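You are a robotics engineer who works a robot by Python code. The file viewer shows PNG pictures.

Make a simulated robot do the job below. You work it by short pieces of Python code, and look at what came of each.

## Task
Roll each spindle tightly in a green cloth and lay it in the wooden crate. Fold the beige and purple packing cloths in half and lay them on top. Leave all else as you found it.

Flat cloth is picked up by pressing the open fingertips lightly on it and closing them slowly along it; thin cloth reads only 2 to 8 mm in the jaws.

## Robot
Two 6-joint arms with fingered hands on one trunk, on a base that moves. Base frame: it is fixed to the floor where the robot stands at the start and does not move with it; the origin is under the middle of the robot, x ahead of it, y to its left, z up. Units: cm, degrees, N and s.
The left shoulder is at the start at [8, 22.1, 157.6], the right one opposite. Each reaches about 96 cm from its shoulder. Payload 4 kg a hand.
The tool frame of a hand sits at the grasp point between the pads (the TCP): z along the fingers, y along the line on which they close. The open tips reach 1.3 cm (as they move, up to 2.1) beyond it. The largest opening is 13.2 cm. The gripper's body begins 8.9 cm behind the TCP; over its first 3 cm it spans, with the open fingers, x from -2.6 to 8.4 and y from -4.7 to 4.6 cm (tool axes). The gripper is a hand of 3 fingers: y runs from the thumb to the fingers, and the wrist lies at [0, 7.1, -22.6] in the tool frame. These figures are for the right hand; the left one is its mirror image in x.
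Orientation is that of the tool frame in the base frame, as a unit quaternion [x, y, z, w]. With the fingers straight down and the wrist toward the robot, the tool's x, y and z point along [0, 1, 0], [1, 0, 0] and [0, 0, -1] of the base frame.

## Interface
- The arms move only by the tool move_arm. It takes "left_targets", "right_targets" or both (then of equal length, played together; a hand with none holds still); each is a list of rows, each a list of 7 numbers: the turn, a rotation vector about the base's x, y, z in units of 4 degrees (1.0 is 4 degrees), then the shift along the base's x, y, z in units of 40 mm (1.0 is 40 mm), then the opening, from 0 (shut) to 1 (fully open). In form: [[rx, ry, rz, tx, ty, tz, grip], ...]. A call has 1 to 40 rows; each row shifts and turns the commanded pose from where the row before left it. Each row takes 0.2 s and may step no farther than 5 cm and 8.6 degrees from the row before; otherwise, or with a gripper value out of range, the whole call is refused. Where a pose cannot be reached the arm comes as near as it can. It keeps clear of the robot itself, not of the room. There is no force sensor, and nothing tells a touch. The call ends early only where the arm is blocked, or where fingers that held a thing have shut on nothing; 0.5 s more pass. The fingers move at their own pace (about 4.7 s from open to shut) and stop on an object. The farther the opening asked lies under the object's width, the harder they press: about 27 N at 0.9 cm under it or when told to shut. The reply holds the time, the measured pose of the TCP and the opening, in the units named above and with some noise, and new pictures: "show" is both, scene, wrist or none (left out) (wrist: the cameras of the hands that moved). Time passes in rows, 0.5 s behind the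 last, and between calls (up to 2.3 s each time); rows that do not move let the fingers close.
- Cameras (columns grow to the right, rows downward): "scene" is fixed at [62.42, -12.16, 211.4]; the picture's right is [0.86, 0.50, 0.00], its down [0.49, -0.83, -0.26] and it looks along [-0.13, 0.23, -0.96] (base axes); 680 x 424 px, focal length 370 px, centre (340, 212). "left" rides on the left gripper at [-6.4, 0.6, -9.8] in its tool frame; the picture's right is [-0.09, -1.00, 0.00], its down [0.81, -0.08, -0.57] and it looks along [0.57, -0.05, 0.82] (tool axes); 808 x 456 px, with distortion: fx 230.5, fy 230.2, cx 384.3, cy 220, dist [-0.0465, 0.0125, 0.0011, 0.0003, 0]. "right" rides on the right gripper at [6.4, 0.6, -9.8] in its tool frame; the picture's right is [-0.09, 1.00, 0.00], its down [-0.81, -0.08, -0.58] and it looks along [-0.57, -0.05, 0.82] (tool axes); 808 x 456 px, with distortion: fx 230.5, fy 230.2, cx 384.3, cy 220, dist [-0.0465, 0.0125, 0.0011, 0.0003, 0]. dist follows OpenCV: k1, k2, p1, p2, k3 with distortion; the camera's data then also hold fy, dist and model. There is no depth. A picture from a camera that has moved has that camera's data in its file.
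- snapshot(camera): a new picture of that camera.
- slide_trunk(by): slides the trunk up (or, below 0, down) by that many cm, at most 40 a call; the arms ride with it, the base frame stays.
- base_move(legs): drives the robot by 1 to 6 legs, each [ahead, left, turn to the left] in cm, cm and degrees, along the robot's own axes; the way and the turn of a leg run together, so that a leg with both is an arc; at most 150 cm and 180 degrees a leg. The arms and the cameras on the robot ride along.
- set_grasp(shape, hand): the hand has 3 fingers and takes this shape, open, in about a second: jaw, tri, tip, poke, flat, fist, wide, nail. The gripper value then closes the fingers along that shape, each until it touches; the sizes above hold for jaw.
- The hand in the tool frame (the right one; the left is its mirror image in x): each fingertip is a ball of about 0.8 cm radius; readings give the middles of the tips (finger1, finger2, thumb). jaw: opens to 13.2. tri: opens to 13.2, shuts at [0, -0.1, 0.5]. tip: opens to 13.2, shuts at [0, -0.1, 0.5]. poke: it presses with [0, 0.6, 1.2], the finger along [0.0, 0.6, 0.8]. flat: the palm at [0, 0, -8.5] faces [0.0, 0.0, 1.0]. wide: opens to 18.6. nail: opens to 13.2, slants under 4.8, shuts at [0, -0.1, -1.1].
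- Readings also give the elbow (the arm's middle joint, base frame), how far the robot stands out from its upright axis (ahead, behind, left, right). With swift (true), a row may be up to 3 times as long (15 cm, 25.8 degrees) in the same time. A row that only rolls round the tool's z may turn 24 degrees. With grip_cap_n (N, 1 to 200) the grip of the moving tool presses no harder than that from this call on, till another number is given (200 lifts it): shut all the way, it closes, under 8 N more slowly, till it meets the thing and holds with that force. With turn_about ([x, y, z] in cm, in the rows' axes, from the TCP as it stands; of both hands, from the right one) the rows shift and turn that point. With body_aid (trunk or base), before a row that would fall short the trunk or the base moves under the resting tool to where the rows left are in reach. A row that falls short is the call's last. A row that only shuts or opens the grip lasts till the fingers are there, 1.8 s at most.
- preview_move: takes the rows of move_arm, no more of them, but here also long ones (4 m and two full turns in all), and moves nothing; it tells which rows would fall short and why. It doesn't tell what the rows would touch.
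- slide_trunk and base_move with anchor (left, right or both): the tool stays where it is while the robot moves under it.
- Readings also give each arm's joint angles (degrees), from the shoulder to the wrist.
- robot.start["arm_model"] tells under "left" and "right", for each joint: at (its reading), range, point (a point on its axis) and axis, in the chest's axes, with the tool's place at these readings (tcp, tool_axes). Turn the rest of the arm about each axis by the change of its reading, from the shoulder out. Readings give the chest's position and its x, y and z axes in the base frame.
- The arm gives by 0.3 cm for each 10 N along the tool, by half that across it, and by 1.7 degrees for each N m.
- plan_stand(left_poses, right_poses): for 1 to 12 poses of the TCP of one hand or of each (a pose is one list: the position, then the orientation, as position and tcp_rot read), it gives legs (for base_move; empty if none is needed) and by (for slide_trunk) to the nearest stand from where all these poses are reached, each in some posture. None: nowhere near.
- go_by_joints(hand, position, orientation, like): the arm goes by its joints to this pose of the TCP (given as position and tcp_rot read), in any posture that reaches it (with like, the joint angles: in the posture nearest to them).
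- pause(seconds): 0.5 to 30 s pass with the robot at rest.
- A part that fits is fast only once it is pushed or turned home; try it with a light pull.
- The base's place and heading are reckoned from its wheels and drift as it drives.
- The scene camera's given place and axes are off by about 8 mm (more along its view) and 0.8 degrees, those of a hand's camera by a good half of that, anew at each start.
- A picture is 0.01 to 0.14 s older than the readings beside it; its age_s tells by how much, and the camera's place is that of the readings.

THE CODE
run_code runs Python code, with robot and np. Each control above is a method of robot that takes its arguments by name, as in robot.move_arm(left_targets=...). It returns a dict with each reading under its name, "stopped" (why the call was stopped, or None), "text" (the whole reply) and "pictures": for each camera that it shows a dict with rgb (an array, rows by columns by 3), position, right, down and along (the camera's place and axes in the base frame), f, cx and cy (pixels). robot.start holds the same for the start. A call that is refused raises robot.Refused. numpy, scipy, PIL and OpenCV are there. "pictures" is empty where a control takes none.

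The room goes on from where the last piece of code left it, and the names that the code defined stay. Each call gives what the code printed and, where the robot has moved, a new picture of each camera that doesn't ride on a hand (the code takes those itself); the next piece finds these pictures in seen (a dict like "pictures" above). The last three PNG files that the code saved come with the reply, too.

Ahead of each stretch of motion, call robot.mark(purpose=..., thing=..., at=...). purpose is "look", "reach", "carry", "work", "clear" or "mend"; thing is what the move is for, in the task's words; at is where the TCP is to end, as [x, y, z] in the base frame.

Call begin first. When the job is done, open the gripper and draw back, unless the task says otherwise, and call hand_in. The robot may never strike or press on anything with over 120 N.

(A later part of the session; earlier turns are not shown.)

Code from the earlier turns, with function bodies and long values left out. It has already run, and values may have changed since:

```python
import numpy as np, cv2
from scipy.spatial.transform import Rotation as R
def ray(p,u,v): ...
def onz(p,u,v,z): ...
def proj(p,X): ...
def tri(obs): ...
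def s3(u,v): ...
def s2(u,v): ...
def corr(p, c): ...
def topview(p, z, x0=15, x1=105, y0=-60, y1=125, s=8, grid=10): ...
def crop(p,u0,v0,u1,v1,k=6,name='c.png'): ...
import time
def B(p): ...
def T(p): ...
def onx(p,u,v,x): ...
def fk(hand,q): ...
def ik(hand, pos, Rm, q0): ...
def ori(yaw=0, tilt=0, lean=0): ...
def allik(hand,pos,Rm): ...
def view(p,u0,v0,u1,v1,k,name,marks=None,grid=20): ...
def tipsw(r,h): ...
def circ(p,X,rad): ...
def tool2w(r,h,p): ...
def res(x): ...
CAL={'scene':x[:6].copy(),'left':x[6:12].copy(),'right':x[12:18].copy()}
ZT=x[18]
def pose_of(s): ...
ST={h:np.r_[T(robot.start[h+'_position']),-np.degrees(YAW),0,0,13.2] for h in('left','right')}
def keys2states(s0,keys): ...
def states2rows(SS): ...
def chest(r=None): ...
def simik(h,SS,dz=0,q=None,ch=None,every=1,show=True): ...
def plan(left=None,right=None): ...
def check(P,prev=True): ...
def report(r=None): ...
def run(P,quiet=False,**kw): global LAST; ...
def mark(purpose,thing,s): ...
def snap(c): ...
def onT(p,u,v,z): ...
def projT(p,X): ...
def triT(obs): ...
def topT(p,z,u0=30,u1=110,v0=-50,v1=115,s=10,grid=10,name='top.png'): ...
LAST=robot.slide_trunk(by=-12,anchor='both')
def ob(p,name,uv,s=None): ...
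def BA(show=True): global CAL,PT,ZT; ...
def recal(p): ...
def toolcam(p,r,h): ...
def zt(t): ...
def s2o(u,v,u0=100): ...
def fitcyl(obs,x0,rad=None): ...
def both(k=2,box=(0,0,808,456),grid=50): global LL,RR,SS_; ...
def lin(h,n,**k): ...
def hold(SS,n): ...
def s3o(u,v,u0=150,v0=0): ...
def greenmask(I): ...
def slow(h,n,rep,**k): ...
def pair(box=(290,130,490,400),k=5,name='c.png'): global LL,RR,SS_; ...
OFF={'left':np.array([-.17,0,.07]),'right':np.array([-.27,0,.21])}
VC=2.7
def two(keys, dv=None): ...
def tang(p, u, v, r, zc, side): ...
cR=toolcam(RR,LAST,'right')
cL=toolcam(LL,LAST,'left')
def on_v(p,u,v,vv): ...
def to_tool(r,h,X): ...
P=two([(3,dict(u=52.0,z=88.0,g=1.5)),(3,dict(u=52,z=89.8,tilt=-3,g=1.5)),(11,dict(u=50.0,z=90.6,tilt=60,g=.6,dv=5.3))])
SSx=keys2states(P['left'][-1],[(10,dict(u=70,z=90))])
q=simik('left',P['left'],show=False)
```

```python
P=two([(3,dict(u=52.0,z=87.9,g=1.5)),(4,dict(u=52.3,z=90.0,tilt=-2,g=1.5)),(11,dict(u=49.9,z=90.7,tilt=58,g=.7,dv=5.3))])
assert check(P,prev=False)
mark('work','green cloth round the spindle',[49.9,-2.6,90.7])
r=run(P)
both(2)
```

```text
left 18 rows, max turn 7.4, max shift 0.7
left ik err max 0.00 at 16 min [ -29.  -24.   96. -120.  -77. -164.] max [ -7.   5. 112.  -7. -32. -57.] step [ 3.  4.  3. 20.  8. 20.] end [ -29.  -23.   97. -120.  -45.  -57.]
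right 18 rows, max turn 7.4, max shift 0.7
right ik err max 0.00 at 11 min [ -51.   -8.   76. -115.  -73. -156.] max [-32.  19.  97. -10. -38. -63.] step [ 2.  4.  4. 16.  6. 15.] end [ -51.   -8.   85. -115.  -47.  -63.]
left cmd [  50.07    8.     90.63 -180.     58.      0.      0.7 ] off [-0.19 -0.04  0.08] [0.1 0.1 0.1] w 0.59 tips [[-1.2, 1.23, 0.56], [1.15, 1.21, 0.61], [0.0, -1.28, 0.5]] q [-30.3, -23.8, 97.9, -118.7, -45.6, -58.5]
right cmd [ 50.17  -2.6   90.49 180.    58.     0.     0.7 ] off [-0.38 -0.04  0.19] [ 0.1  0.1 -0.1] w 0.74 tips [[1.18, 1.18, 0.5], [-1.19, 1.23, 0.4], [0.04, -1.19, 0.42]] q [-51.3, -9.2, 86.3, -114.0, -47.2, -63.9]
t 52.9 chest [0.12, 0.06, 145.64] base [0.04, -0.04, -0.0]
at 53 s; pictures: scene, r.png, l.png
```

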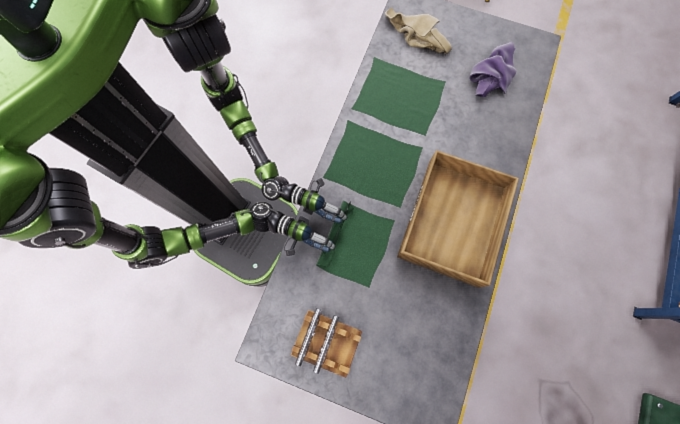

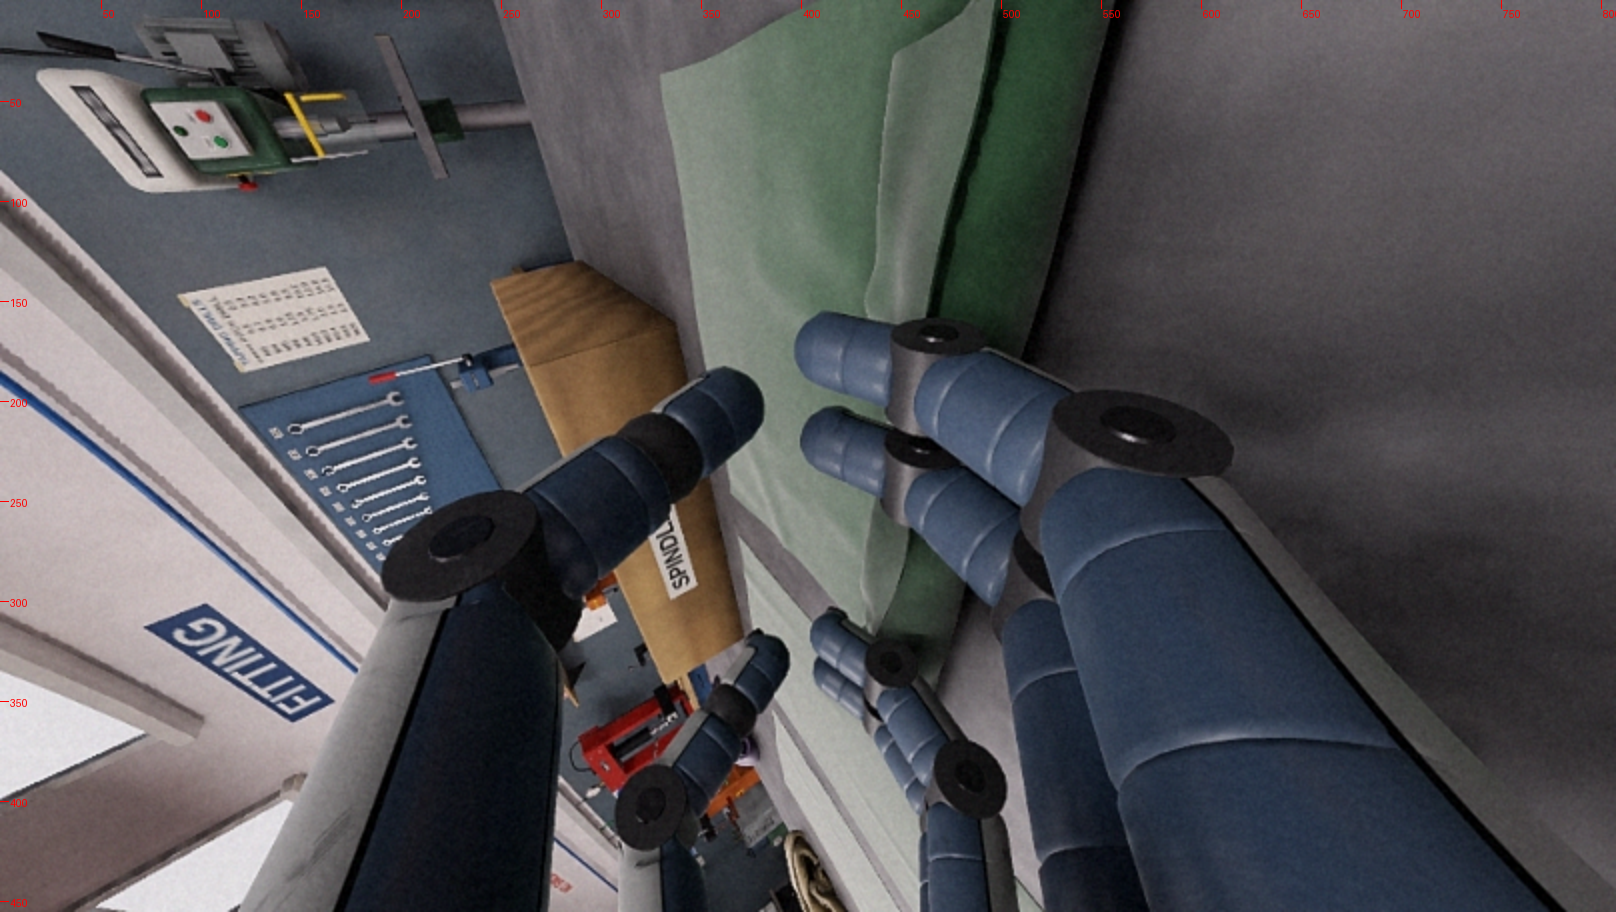

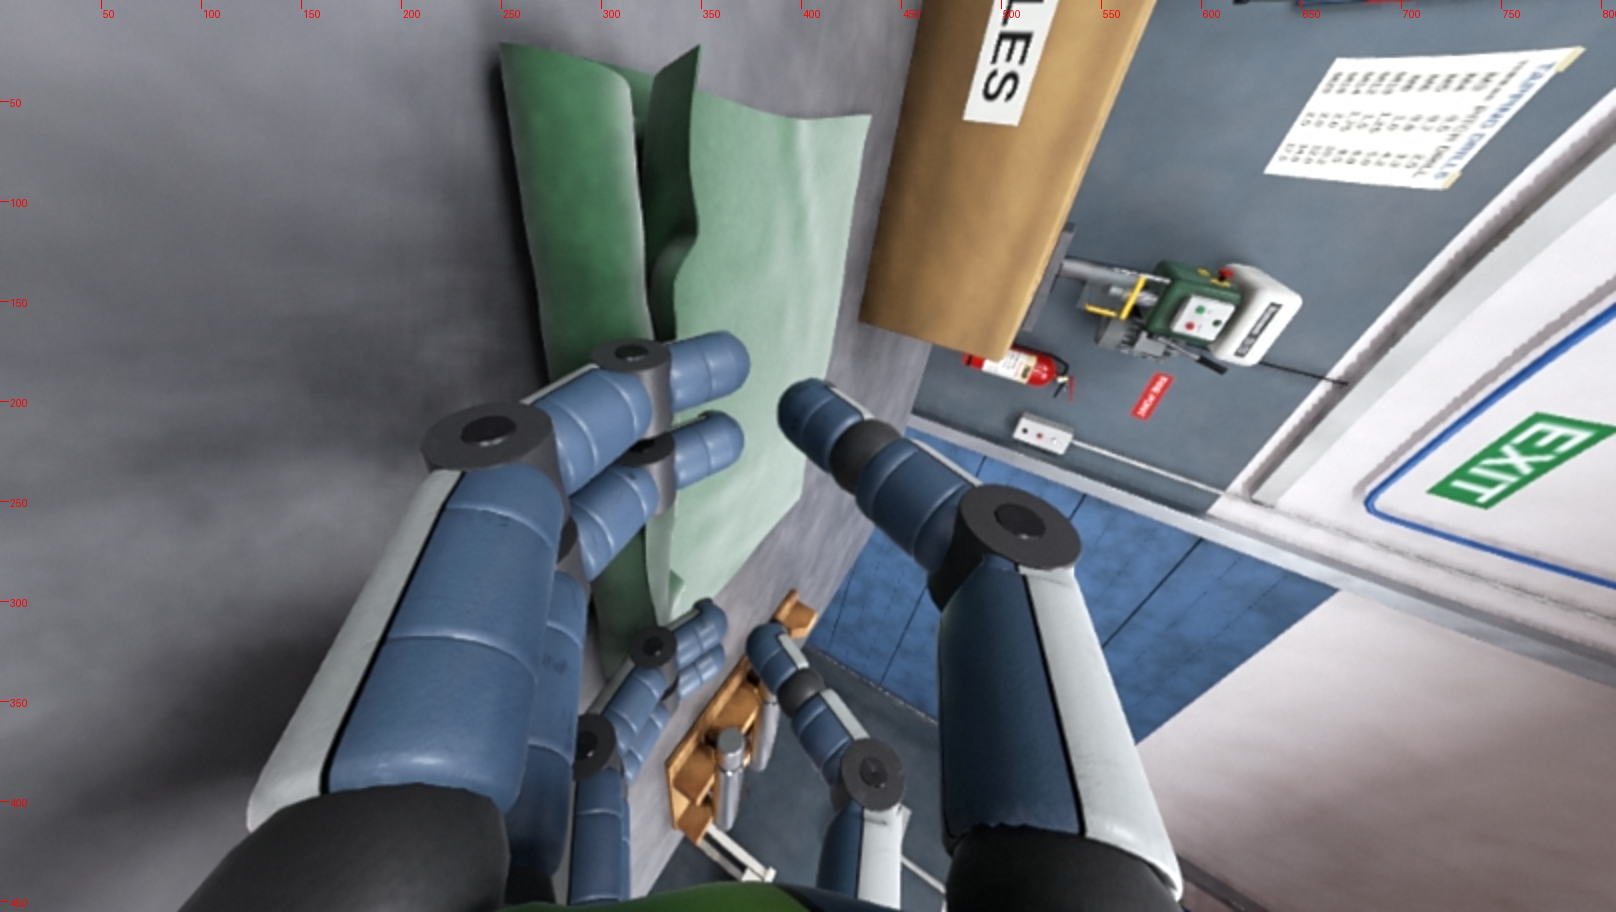

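```python
print('rear R',[tang(RR,*s2(*a),1.3,86.5,-1) for a in[(1105,10),(1065,200),(1025,350),(962,600)]])
print('rear L',[tang(LL,*s2(*a),1.3,86.5,-1) for a in[(501,45),(525,220),(546,370),(594,610)]])
print('top L',[tang(LL,*s2(*a),1.3,86.5,1) for a in[(632,90),(640,200),(650,330)]])
print('left j3',to_tool(LAST,'left',on_v(RR,*s2(889,663),7.96-2.05)).round(2),'j2',to_tool(LAST,'left',on_v(RR,*s2(969,778),7.96-2.15)).round(2))
print('right j3',to_tool(LAST,'right',on_v(LL,*s2(653,646),-2.64+2.05)).round(2))
topT(SS_,ZT+1.3,42,74,-14,20,30,2,'c.png')
```

```text
rear R [(np.float64(48.66), np.float64(-8.9)), (np.float64(48.58), np.float64(-6.3)), (np.float64(48.67), np.float64(-3.4)), (np.float64(48.68), np.float64(5.4))]
rear L [(np.float64(48.97), np.float64(14.7)), (np.float64(48.84), np.float64(11.8)), (np.float64(48.69), np.float64(8.4)), (np.float64(48.66), np.float64(-1.5))]
top L [(np.float64(48.49), np.float64(14.3)), (np.float64(48.57), np.float64(12.3)), (np.float64(48.69), np.float64(9.3))]
left j3 [ 2.05  2.67 -1.07] j2 [ 2.14  3.99 -4.2 ]
right j3 [-2.04  2.74 -1.09]
at 53 s; pictures: c.png
```

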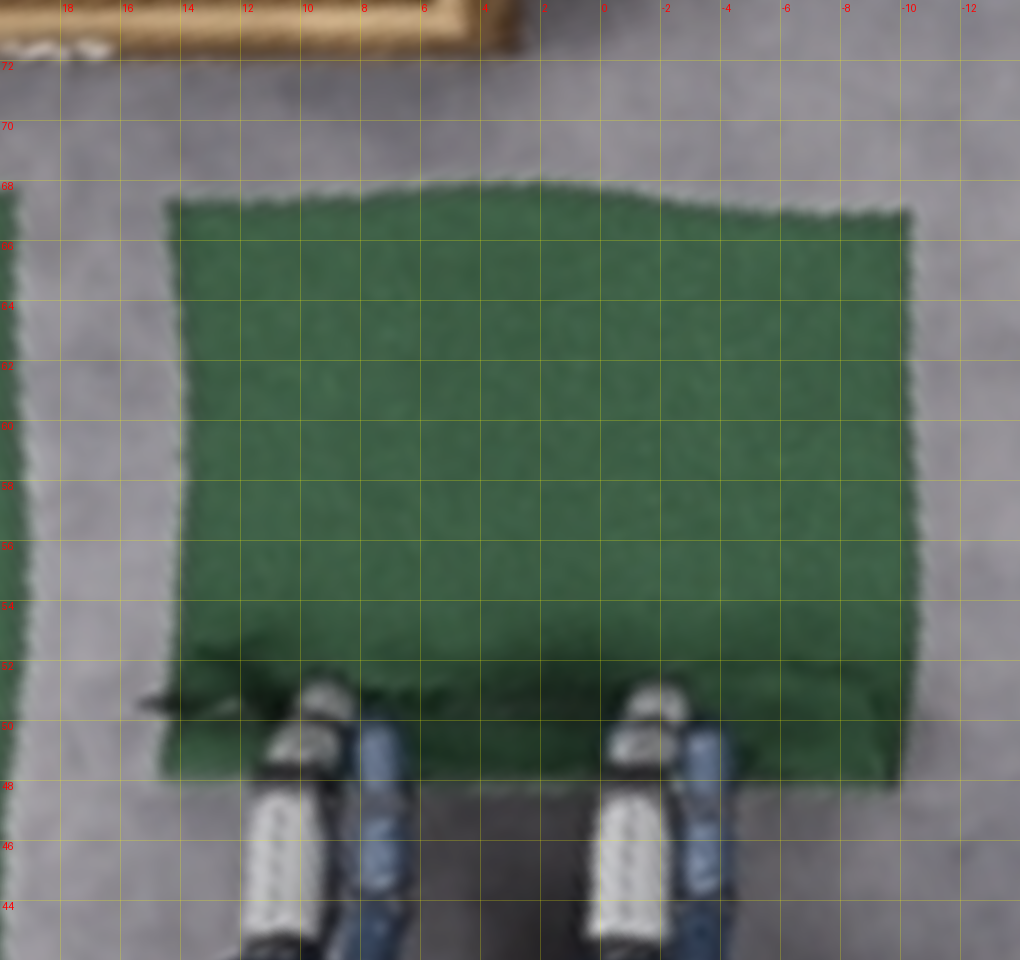

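```python
RAIL=np.array([[1.2,.5],[2.65,-1.2],[4.0,-4.2],[4.0,-4.2-5]])
def railcurve(tilt,Rr,rail=RAIL):
    # roll centre relative to TCP (f,h) along the stroke, with contact arc length s and normal angle
    t=np.radians(tilt);pts=np.stack([-rail[:,0]*np.cos(t)+rail[:,1]*np.sin(t),-rail[:,0]*np.sin(t)-rail[:,1]*np.cos(t)],1)
    out=[];s=0;bprev=None
    for a,b in zip(pts[:-1],pts[1:]):
        d=b-a;L=np.linalg.norm(d);beta=np.arctan2(d[1],-d[0])
        if bprev is not None:
            for be in np.linspace(bprev,beta,8)[1:]:
                s+=.8*(beta-bprev)/7;out.append([s,be,*(a-(Rr+.8)*np.array([np.sin(be),np.cos(be)]))])
        for x in np.linspace(0,1,20)[0 if bprev is None else 1:]:
            out.append([s+x*L,beta,*(a+x*d-(Rr+.8)*np.array([np.sin(beta),np.cos(beta)]))])
        s+=L;bprev=beta
    o=np.array(out);x=o[:,0]+Rr*(o[:,1]-o[0,1])
    return x,o[:,2],o[:,3]      # roll advance, centre f, centre h
def stroke_pts(u0,top,x0,x1,n,tilt=58,Rr=1.4,press=.25,grow=0):
    x,f,h=railcurve(tilt,Rr);e=np.linspace(0,1,n+1);e=.6*e+.4*(3*e**2-2*e**3);xs=x0+(x1-x0)*e
    return np.stack([u0+xs-x0-np.interp(xs,x,f),top+grow*e-Rr-press-np.interp(xs,x,h)],1)
def follow(pts,pre=None):
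    out={}
    for h in('left','right'):
        SS=(pre[h] if pre else ST[h][None]).copy();a=np.repeat(SS[-1:],len(pts),0);a[:,0]=pts[:,0]-OFF[h][0];a[:,2]=pts[:,1]-OFF[h][2]
        out[h]=np.vstack([SS,a])
    return out
OFF={'left':np.array([-.19,-.04,.08]),'right':np.array([-.36,-.04,.2])}
x,f,h=railcurve(58,1.4);print(np.c_[x,f,h][::6].round(2))
pts=stroke_pts(48.7,87.95,0.3,3.3,9);print(pts.round(2))
P=two([(4,dict(u=pts[0,0],z=pts[0,1]))])
r=run(P)
```

```text
[[ 0.    0.11 -3.46]
 [ 0.71 -0.59 -3.56]
 [ 1.41 -1.28 -3.67]
 [ 2.12 -1.98 -3.77]
 [ 2.68 -2.54 -3.81]
 [ 3.55 -3.41 -3.7 ]
 [ 4.59 -4.44 -3.56]
 [ 5.63 -5.46 -3.42]
 [ 6.55 -6.37 -3.26]
 [ 7.6  -7.29 -2.75]
 [ 9.18 -8.63 -1.92]
 [10.76 -9.97 -1.08]]
[[48.88 89.8 ]
 [49.36 89.84]
 [49.98 89.88]
 [50.7  89.94]
 [51.47 89.99]
 [52.27 90.05]
 [53.04 90.1 ]
 [53.76 90.1 ]
 [54.38 90.06]
 [54.86 90.03]]
left cmd [  49.07    8.     89.72 -180.     58.      0.      0.7 ] off [-0.1  -0.02  0.14] [0.1 0.1 0.1] w 0.59 tips [[-1.2, 1.23, 0.56], [1.15, 1.21, 0.61], [0.0, -1.28, 0.5]] q [-31.9, -24.3, 96.6, -119.0, -47.8, -57.4]
right cmd [ 49.24  -2.6   89.6  180.    58.     0.     0.7 ] off [-0.35 -0.06  0.24] [ 0.1  0.1 -0.1] w 0.74 tips [[1.18, 1.18, 0.5], [-1.19, 1.23, 0.4], [0.04, -1.19, 0.42]] q [-52.4, -9.7, 85.3, -114.5, -48.8, -62.7]
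t 54.1 chest [0.11, 0.05, 145.64] base [0.04, -0.04, -0.0]
at 54 s; pictures: scene
```

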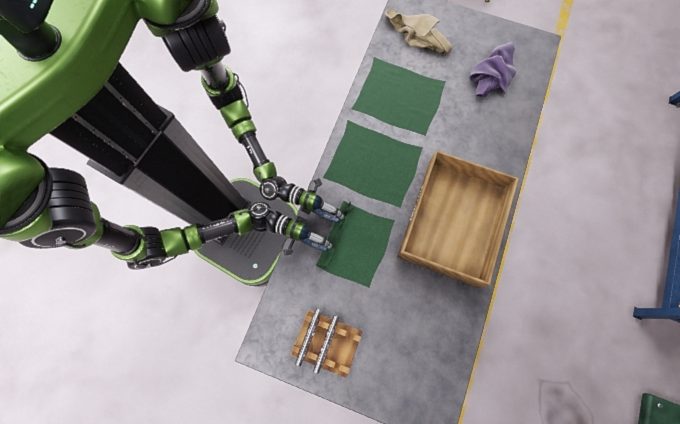

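```python
pair((250,100,560,420),3)
print('rear R',[tang(RR,*a,1.3,86.5,-1) for a in[]])
```

```text
rear R []
at 54 s; pictures: c.png
```

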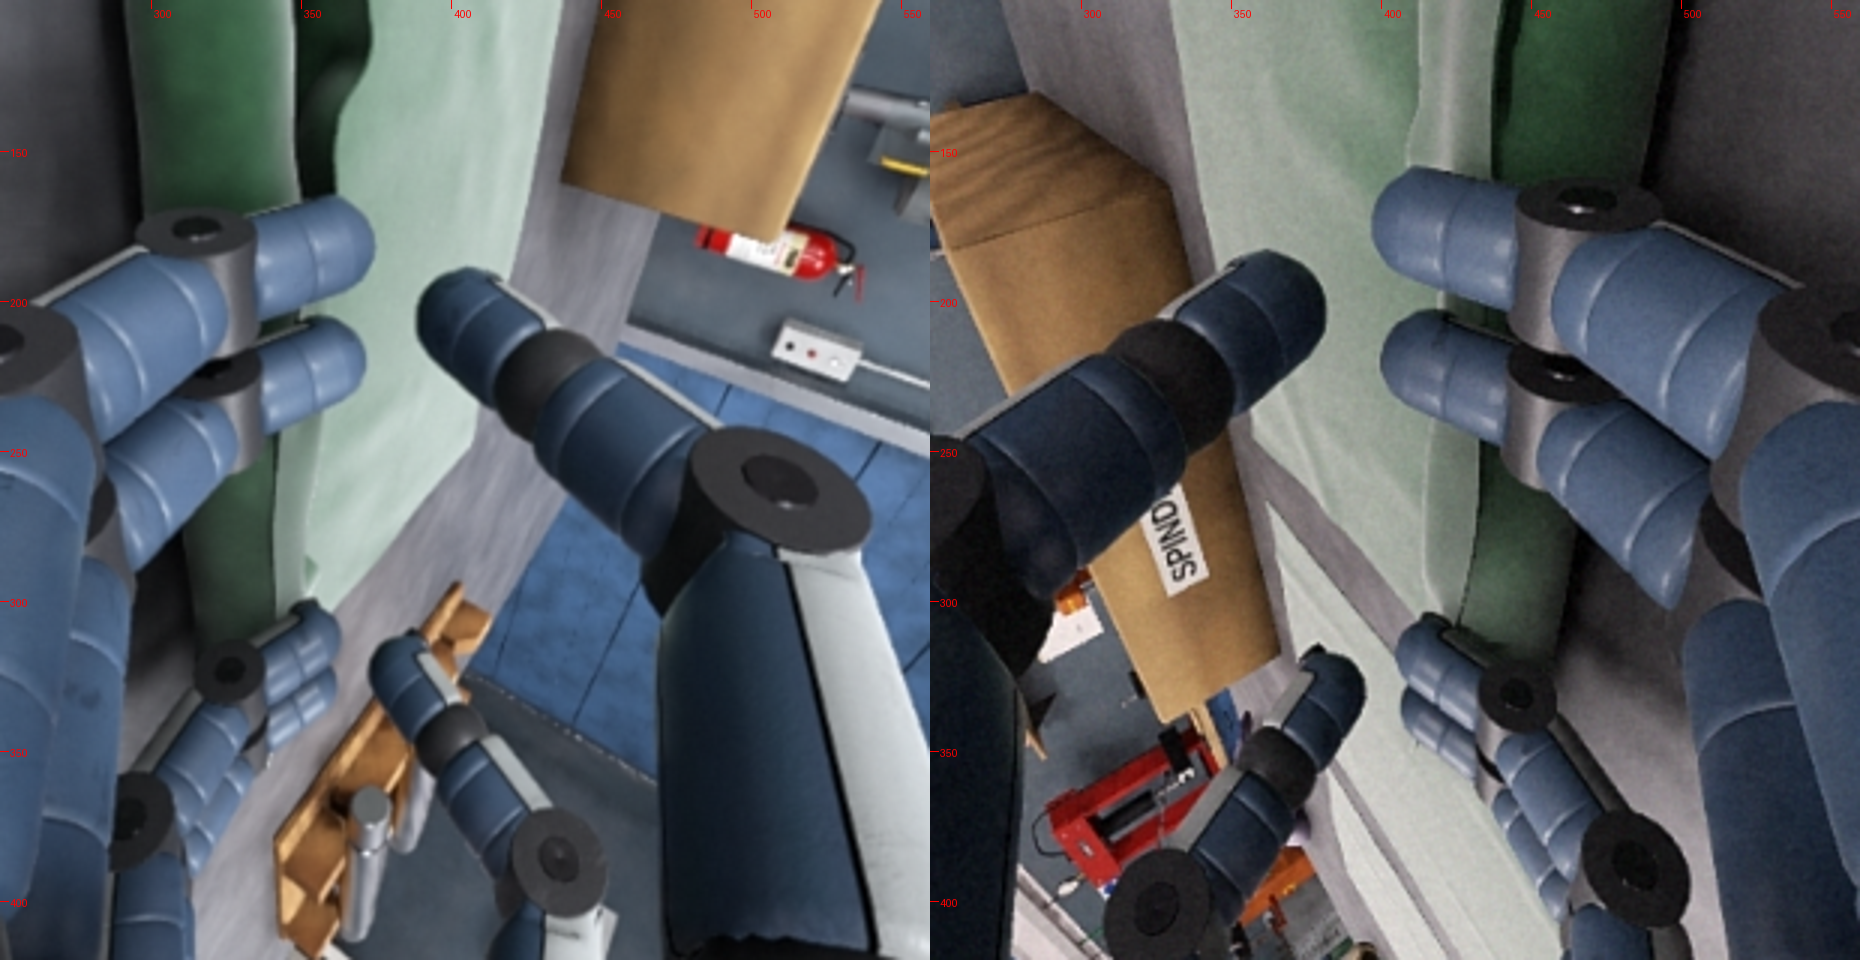

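```python
pts=stroke_pts(48.7,87.7,0.3,3.3,9,press=.3)
P=two([(2,dict(u=pts[0,0],z=pts[0,1]))])
r=run(P)
r=run(follow(pts[1:]))
both(2)
```

```text
left cmd [  49.07    8.     89.42 -180.     58.      0.      0.7 ] off [-0.19 -0.04  0.13] [0.1 0.1 0.1] w 0.62 tips [[-1.16, 1.11, 0.42], [1.22, 1.14, 0.45], [0.0, -1.28, 0.5]] q [-32.1, -24.2, 95.9, -119.3, -48.2, -56.9]
right cmd [ 49.24  -2.6   89.3  180.    58.     0.     0.7 ] off [-0.35 -0.03  0.21] [ 0.1  0.1 -0.1] w 0.62 tips [[1.22, 1.12, 0.52], [-1.16, 0.98, 0.55], [0.04, -1.19, 0.42]] q [-52.4, -9.4, 84.4, -115.0, -49.0, -61.9]
t 55.9 chest [0.06, 0.04, 145.64] base [0.04, -0.04, -0.0]
left cmd [  55.05    8.     89.65 -180.     58.      0.      0.7 ] off [-0.21 -0.01  0.21] [0.1 0.2 0.1] w 0.59 tips [[-1.16, 1.11, 0.42], [1.22, 1.14, 0.45], [0.0, -1.28, 0.5]] q [-22.7, -17.6, 92.0, -124.4, -39.2, -53.5]
right cmd [ 55.22  -2.6   89.53 180.    58.     0.     0.7 ] off [-0.35 -0.08  0.27] [ 0.2  0.2 -0. ] w 0.66 tips [[1.22, 1.12, 0.52], [-1.2, 1.07, 0.55], [0.04, -1.19, 0.42]] q [-45.4, -2.7, 78.4, -119.2, -42.6, -58.4]
t 58.4 chest [0.04, 0.04, 145.64] base [0.04, -0.04, -0.0]
at 58 s; pictures: scene, r.png, l.png
```

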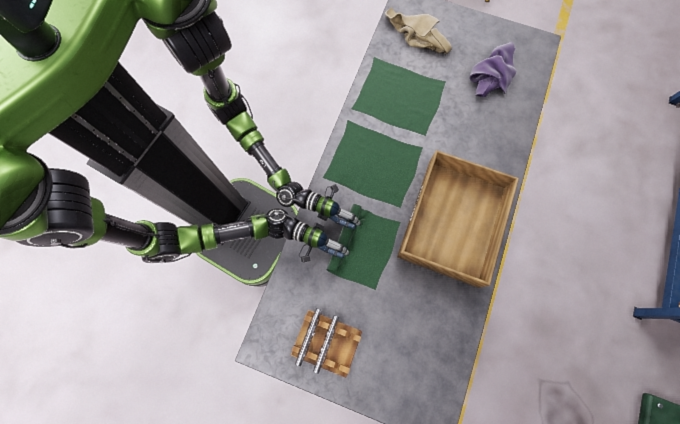

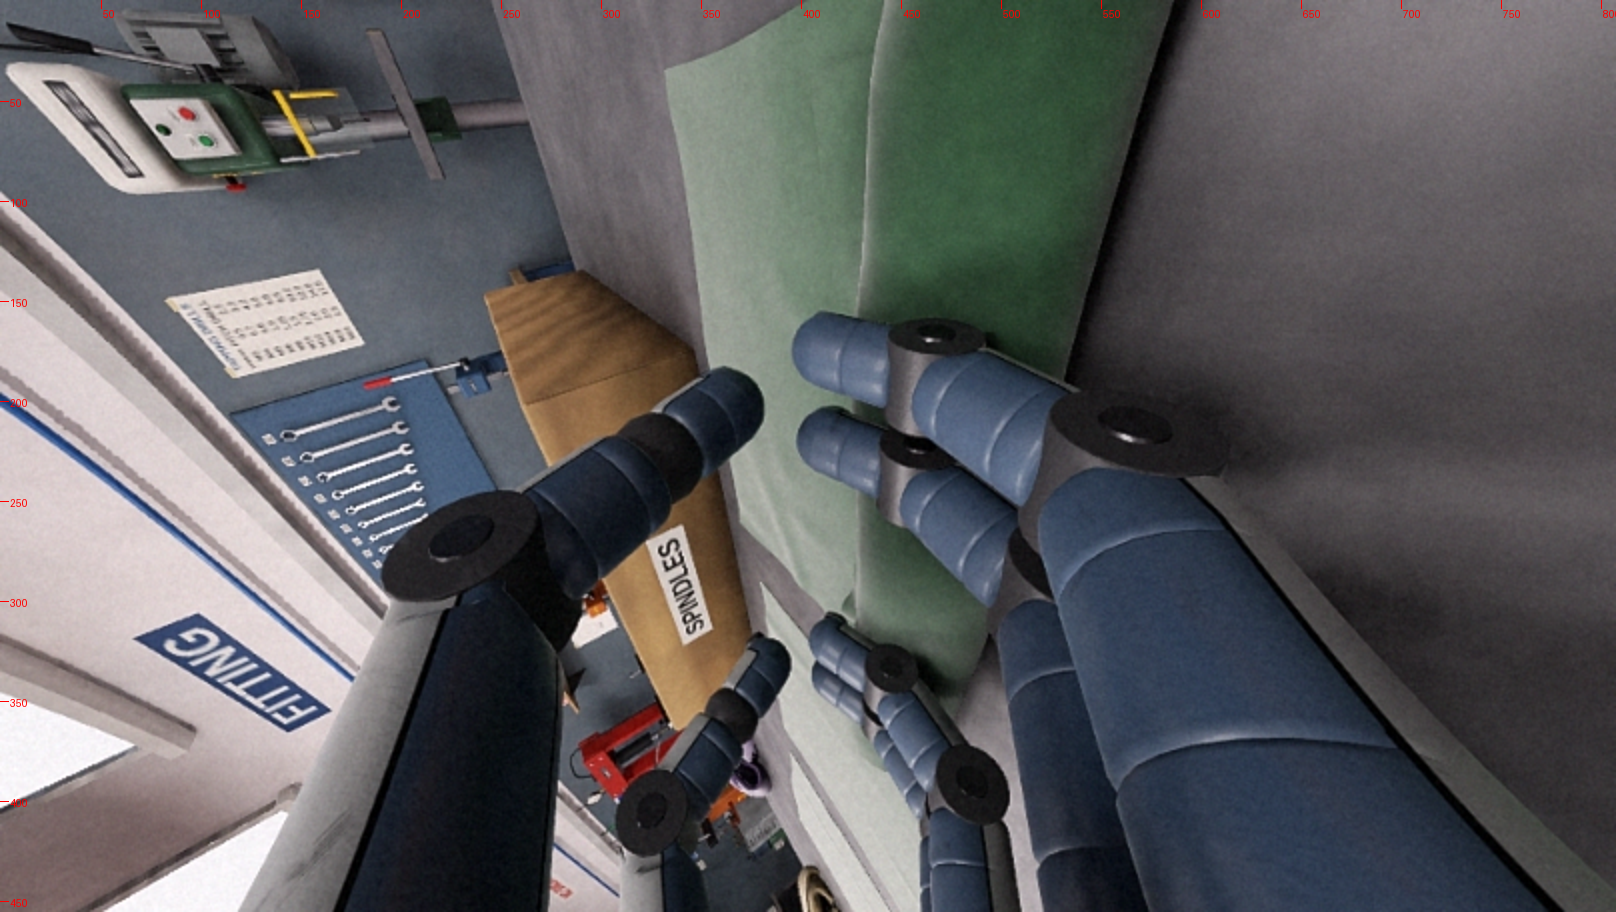

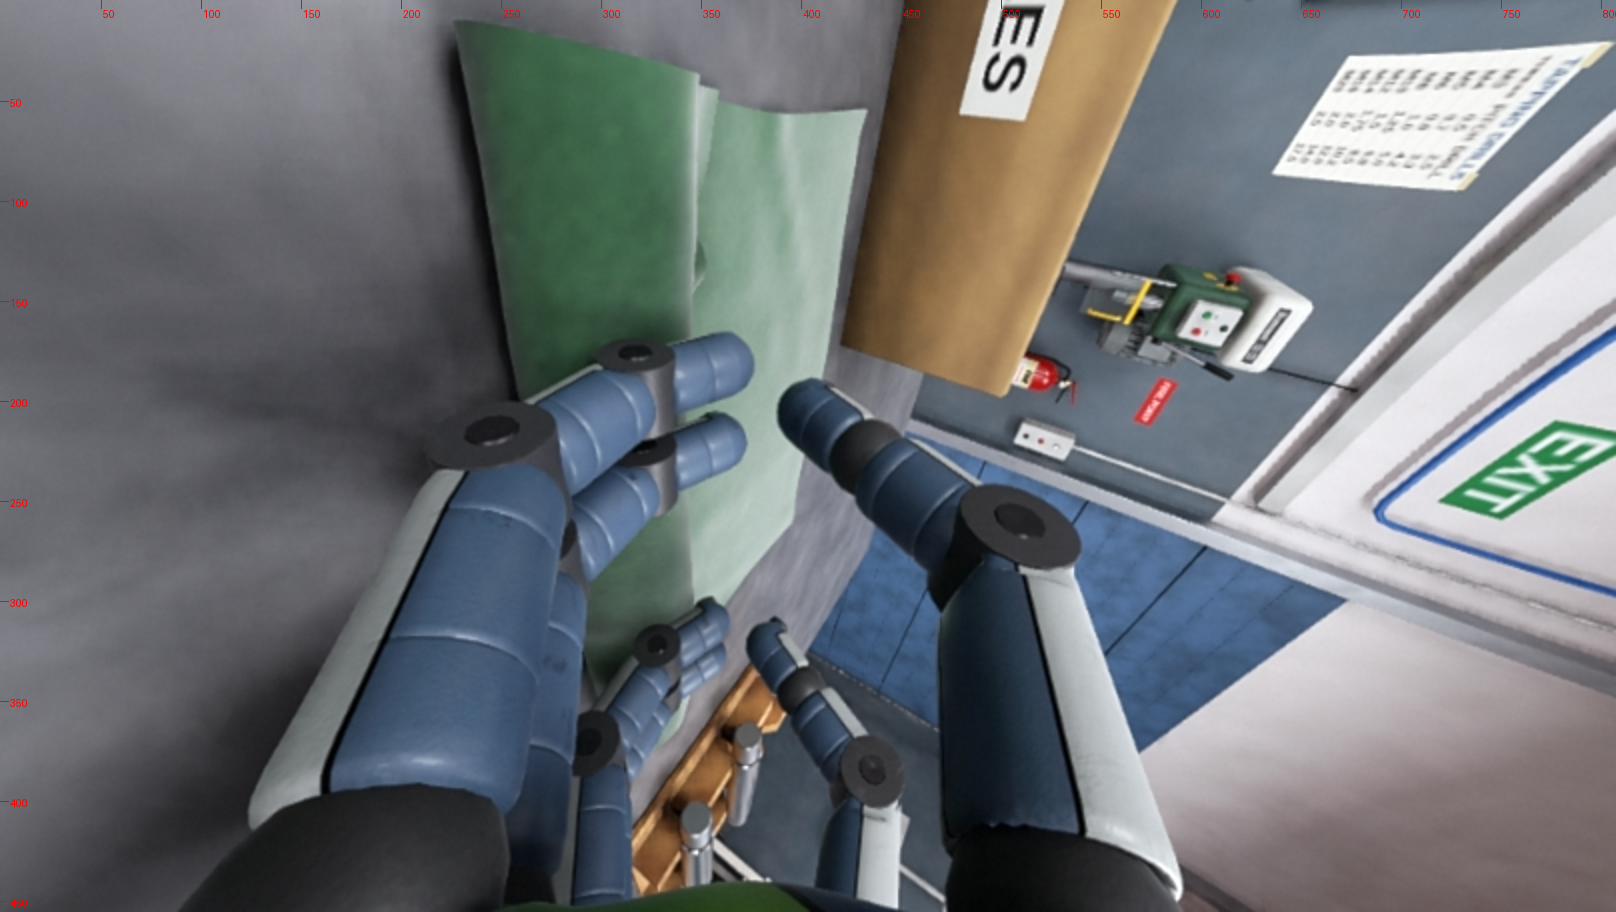

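```python
print('rear R',[tang(RR,*s2(*a),1.3,86.5,-1) for a in[(1165,10),(1110,200),(1067,380),(985,640)]])
print('rear L',[tang(LL,*s2(*a),1.3,86.5,-1) for a in[(457,25),(485,220),(515,390),(585,650)]])
print('top L',[tang(LL,*s2(*a),1.3,86.5,1) for a in[(699,80),(695,200),(692,320),(692,560)]])
print('top R',[tang(RR,*s2(*a),1.3,86.5,1) for a in[(882,20),(866,160),(857,300),(855,560)]])
print('far corners',onT(RR,*s2(665,70),ZT),onT(LL,*s2(866,109),ZT))
topT(SS_,ZT,42,74,-14,20,30,2,'c.png')
```

```text
rear R [(np.float64(52.54), np.float64(-8.7)), (np.float64(52.53), np.float64(-6.6)), (np.float64(52.37), np.float64(-3.6)), (np.float64(52.31), np.float64(4.7))]
rear L [(np.float64(52.69), np.float64(14.8)), (np.float64(52.47), np.float64(12.1)), (np.float64(52.3), np.float64(8.8)), (np.float64(52.44), np.float64(-1.5))]
top L [(np.float64(54.39), np.float64(14.6)), (np.float64(54.31), np.float64(12.4)), (np.float64(54.24), np.float64(9.7)), (np.float64(54.26), np.float64(0.7))]
top R [(np.float64(53.84), np.float64(-9.1)), (np.float64(54.14), np.float64(-7.2)), (np.float64(54.33), np.float64(-4.5)), (np.float64(54.16), np.float64(3.9))]
far corners [ 69.11640517 -10.03117699  85.19436354] [69.51466526 14.99343059 85.19436354]
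at 58 s; pictures: c.png
```

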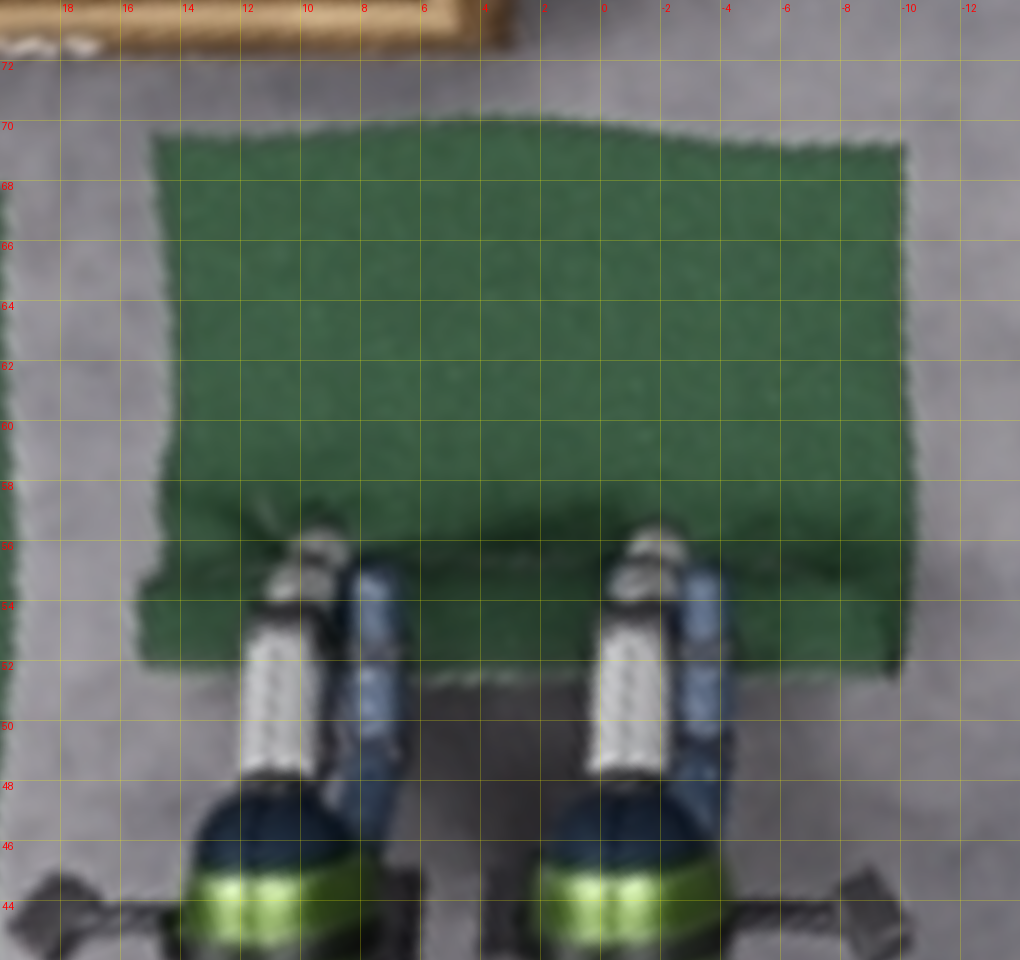

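```python
def avgsnap(c,n=6):
    ps=[robot.snapshot(camera=c)['pictures'][c] for _ in range(n)]
    p=dict(ps[0]);p['rgb']=np.mean([q['rgb'].astype(float) for q in ps],0).round().astype(np.uint8)
    q=corr(p,CAL[c]);q['raw']=p;q['name']=c;return q
def gam(p,g=.6):
    q=dict(p);q['rgb']=(255*(p['rgb']/255.)**g).astype(np.uint8);return q
t0=time.time();A=avgsnap('scene');print(time.time()-t0)
topT(gam(A),ZT+1.3,46,62,-14,20,45,0,'c.png')
view(gam(avgsnap('left')),220,0,420,330,4,'c1.png',grid=0)
```

```text
1.8035693168640137
at 58 s; pictures: c.png, c1.png
```

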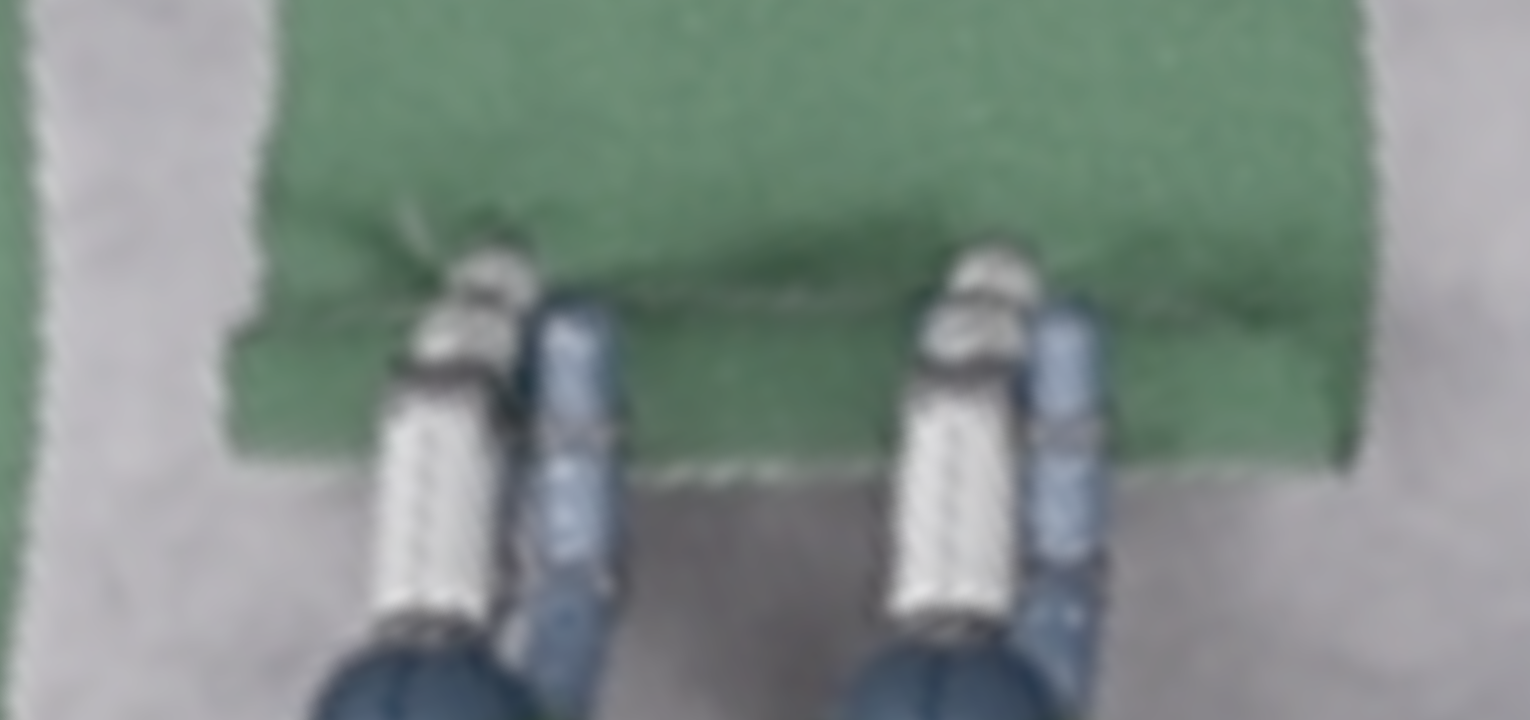

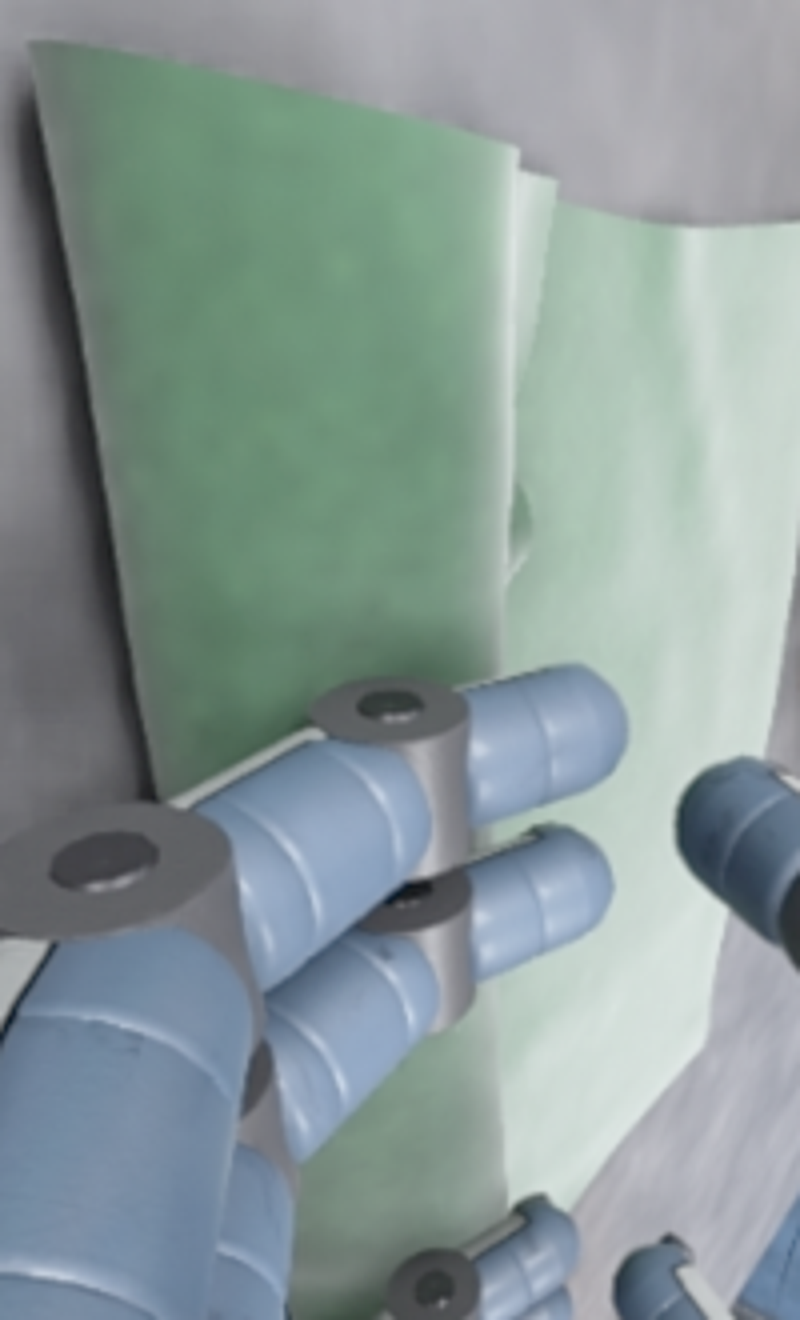

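```python
print(ST)
P=two([(3,dict(u=54.8,z=90.9,tilt=52,g=1.5)),(8,dict(u=53.9,z=89.9,tilt=8,g=4.4))])
assert check(P,prev=False)
mark('mend','green cloth round the spindle',[53.9,-2.6,86.9])
r=run(P)
both(3,(150,0,650,400))
```

```text
{'left': array([  55.04765008,    8.        ,   89.65140584, -180.        ,   58.        ,    0.        ,    0.7       ]), 'right': array([ 55.21765008,  -2.6       ,  89.53140584, 180.        ,  58.        ,   0.        ,   0.7       ])}
left 11 rows, max turn 7.6, max shift 0.6
left ik err max 0.00 at 9 min [ -22.  -18.   91. -126.  -57. -155.] max [-12.  -4. 108. -19. -29. -52.] step [ 2.  3.  3. 22.  7. 21.] end [ -12.   -4.  106.  -19.  -57. -155.]
right 11 rows, max turn 7.6, max shift 0.6
right ik err max 0.00 at 7 min [ -45.   -3.   76. -120.  -57. -147.] max [-36.  10.  92. -24. -34. -57.] step [ 2.  3.  3. 18.  6. 17.] end [ -36.   10.   88.  -24.  -57. -147.]
left cmd [  54.09    8.     89.82 -180.      8.      0.      4.4 ] off [-0.11 -0.03  0.11] [-0.1  0.  -0.1] w 4.29 tips [[-1.16, 3.02, 0.62], [1.23, 3.01, 0.52], [-0.03, -3.06, 0.43]] q [-12.4, -5.0, 107.1, -18.6, -57.5, -155.1]
right cmd [ 54.26  -2.6   89.7  180.     8.     0.     4.4 ] off [-0.21 -0.07  0.2 ] [ 0.1  0.2 -0.1] w 4.33 tips [[1.24, 2.94, 0.56], [-1.18, 2.98, 0.52], [0.04, -3.15, 0.36]] q [-36.3, 9.5, 90.4, -23.9, -57.8, -147.3]
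t 61.6 chest [0.27, 0.07, 145.64] base [0.04, -0.04, -0.0]
at 62 s; pictures: scene, r.png, l.png
```

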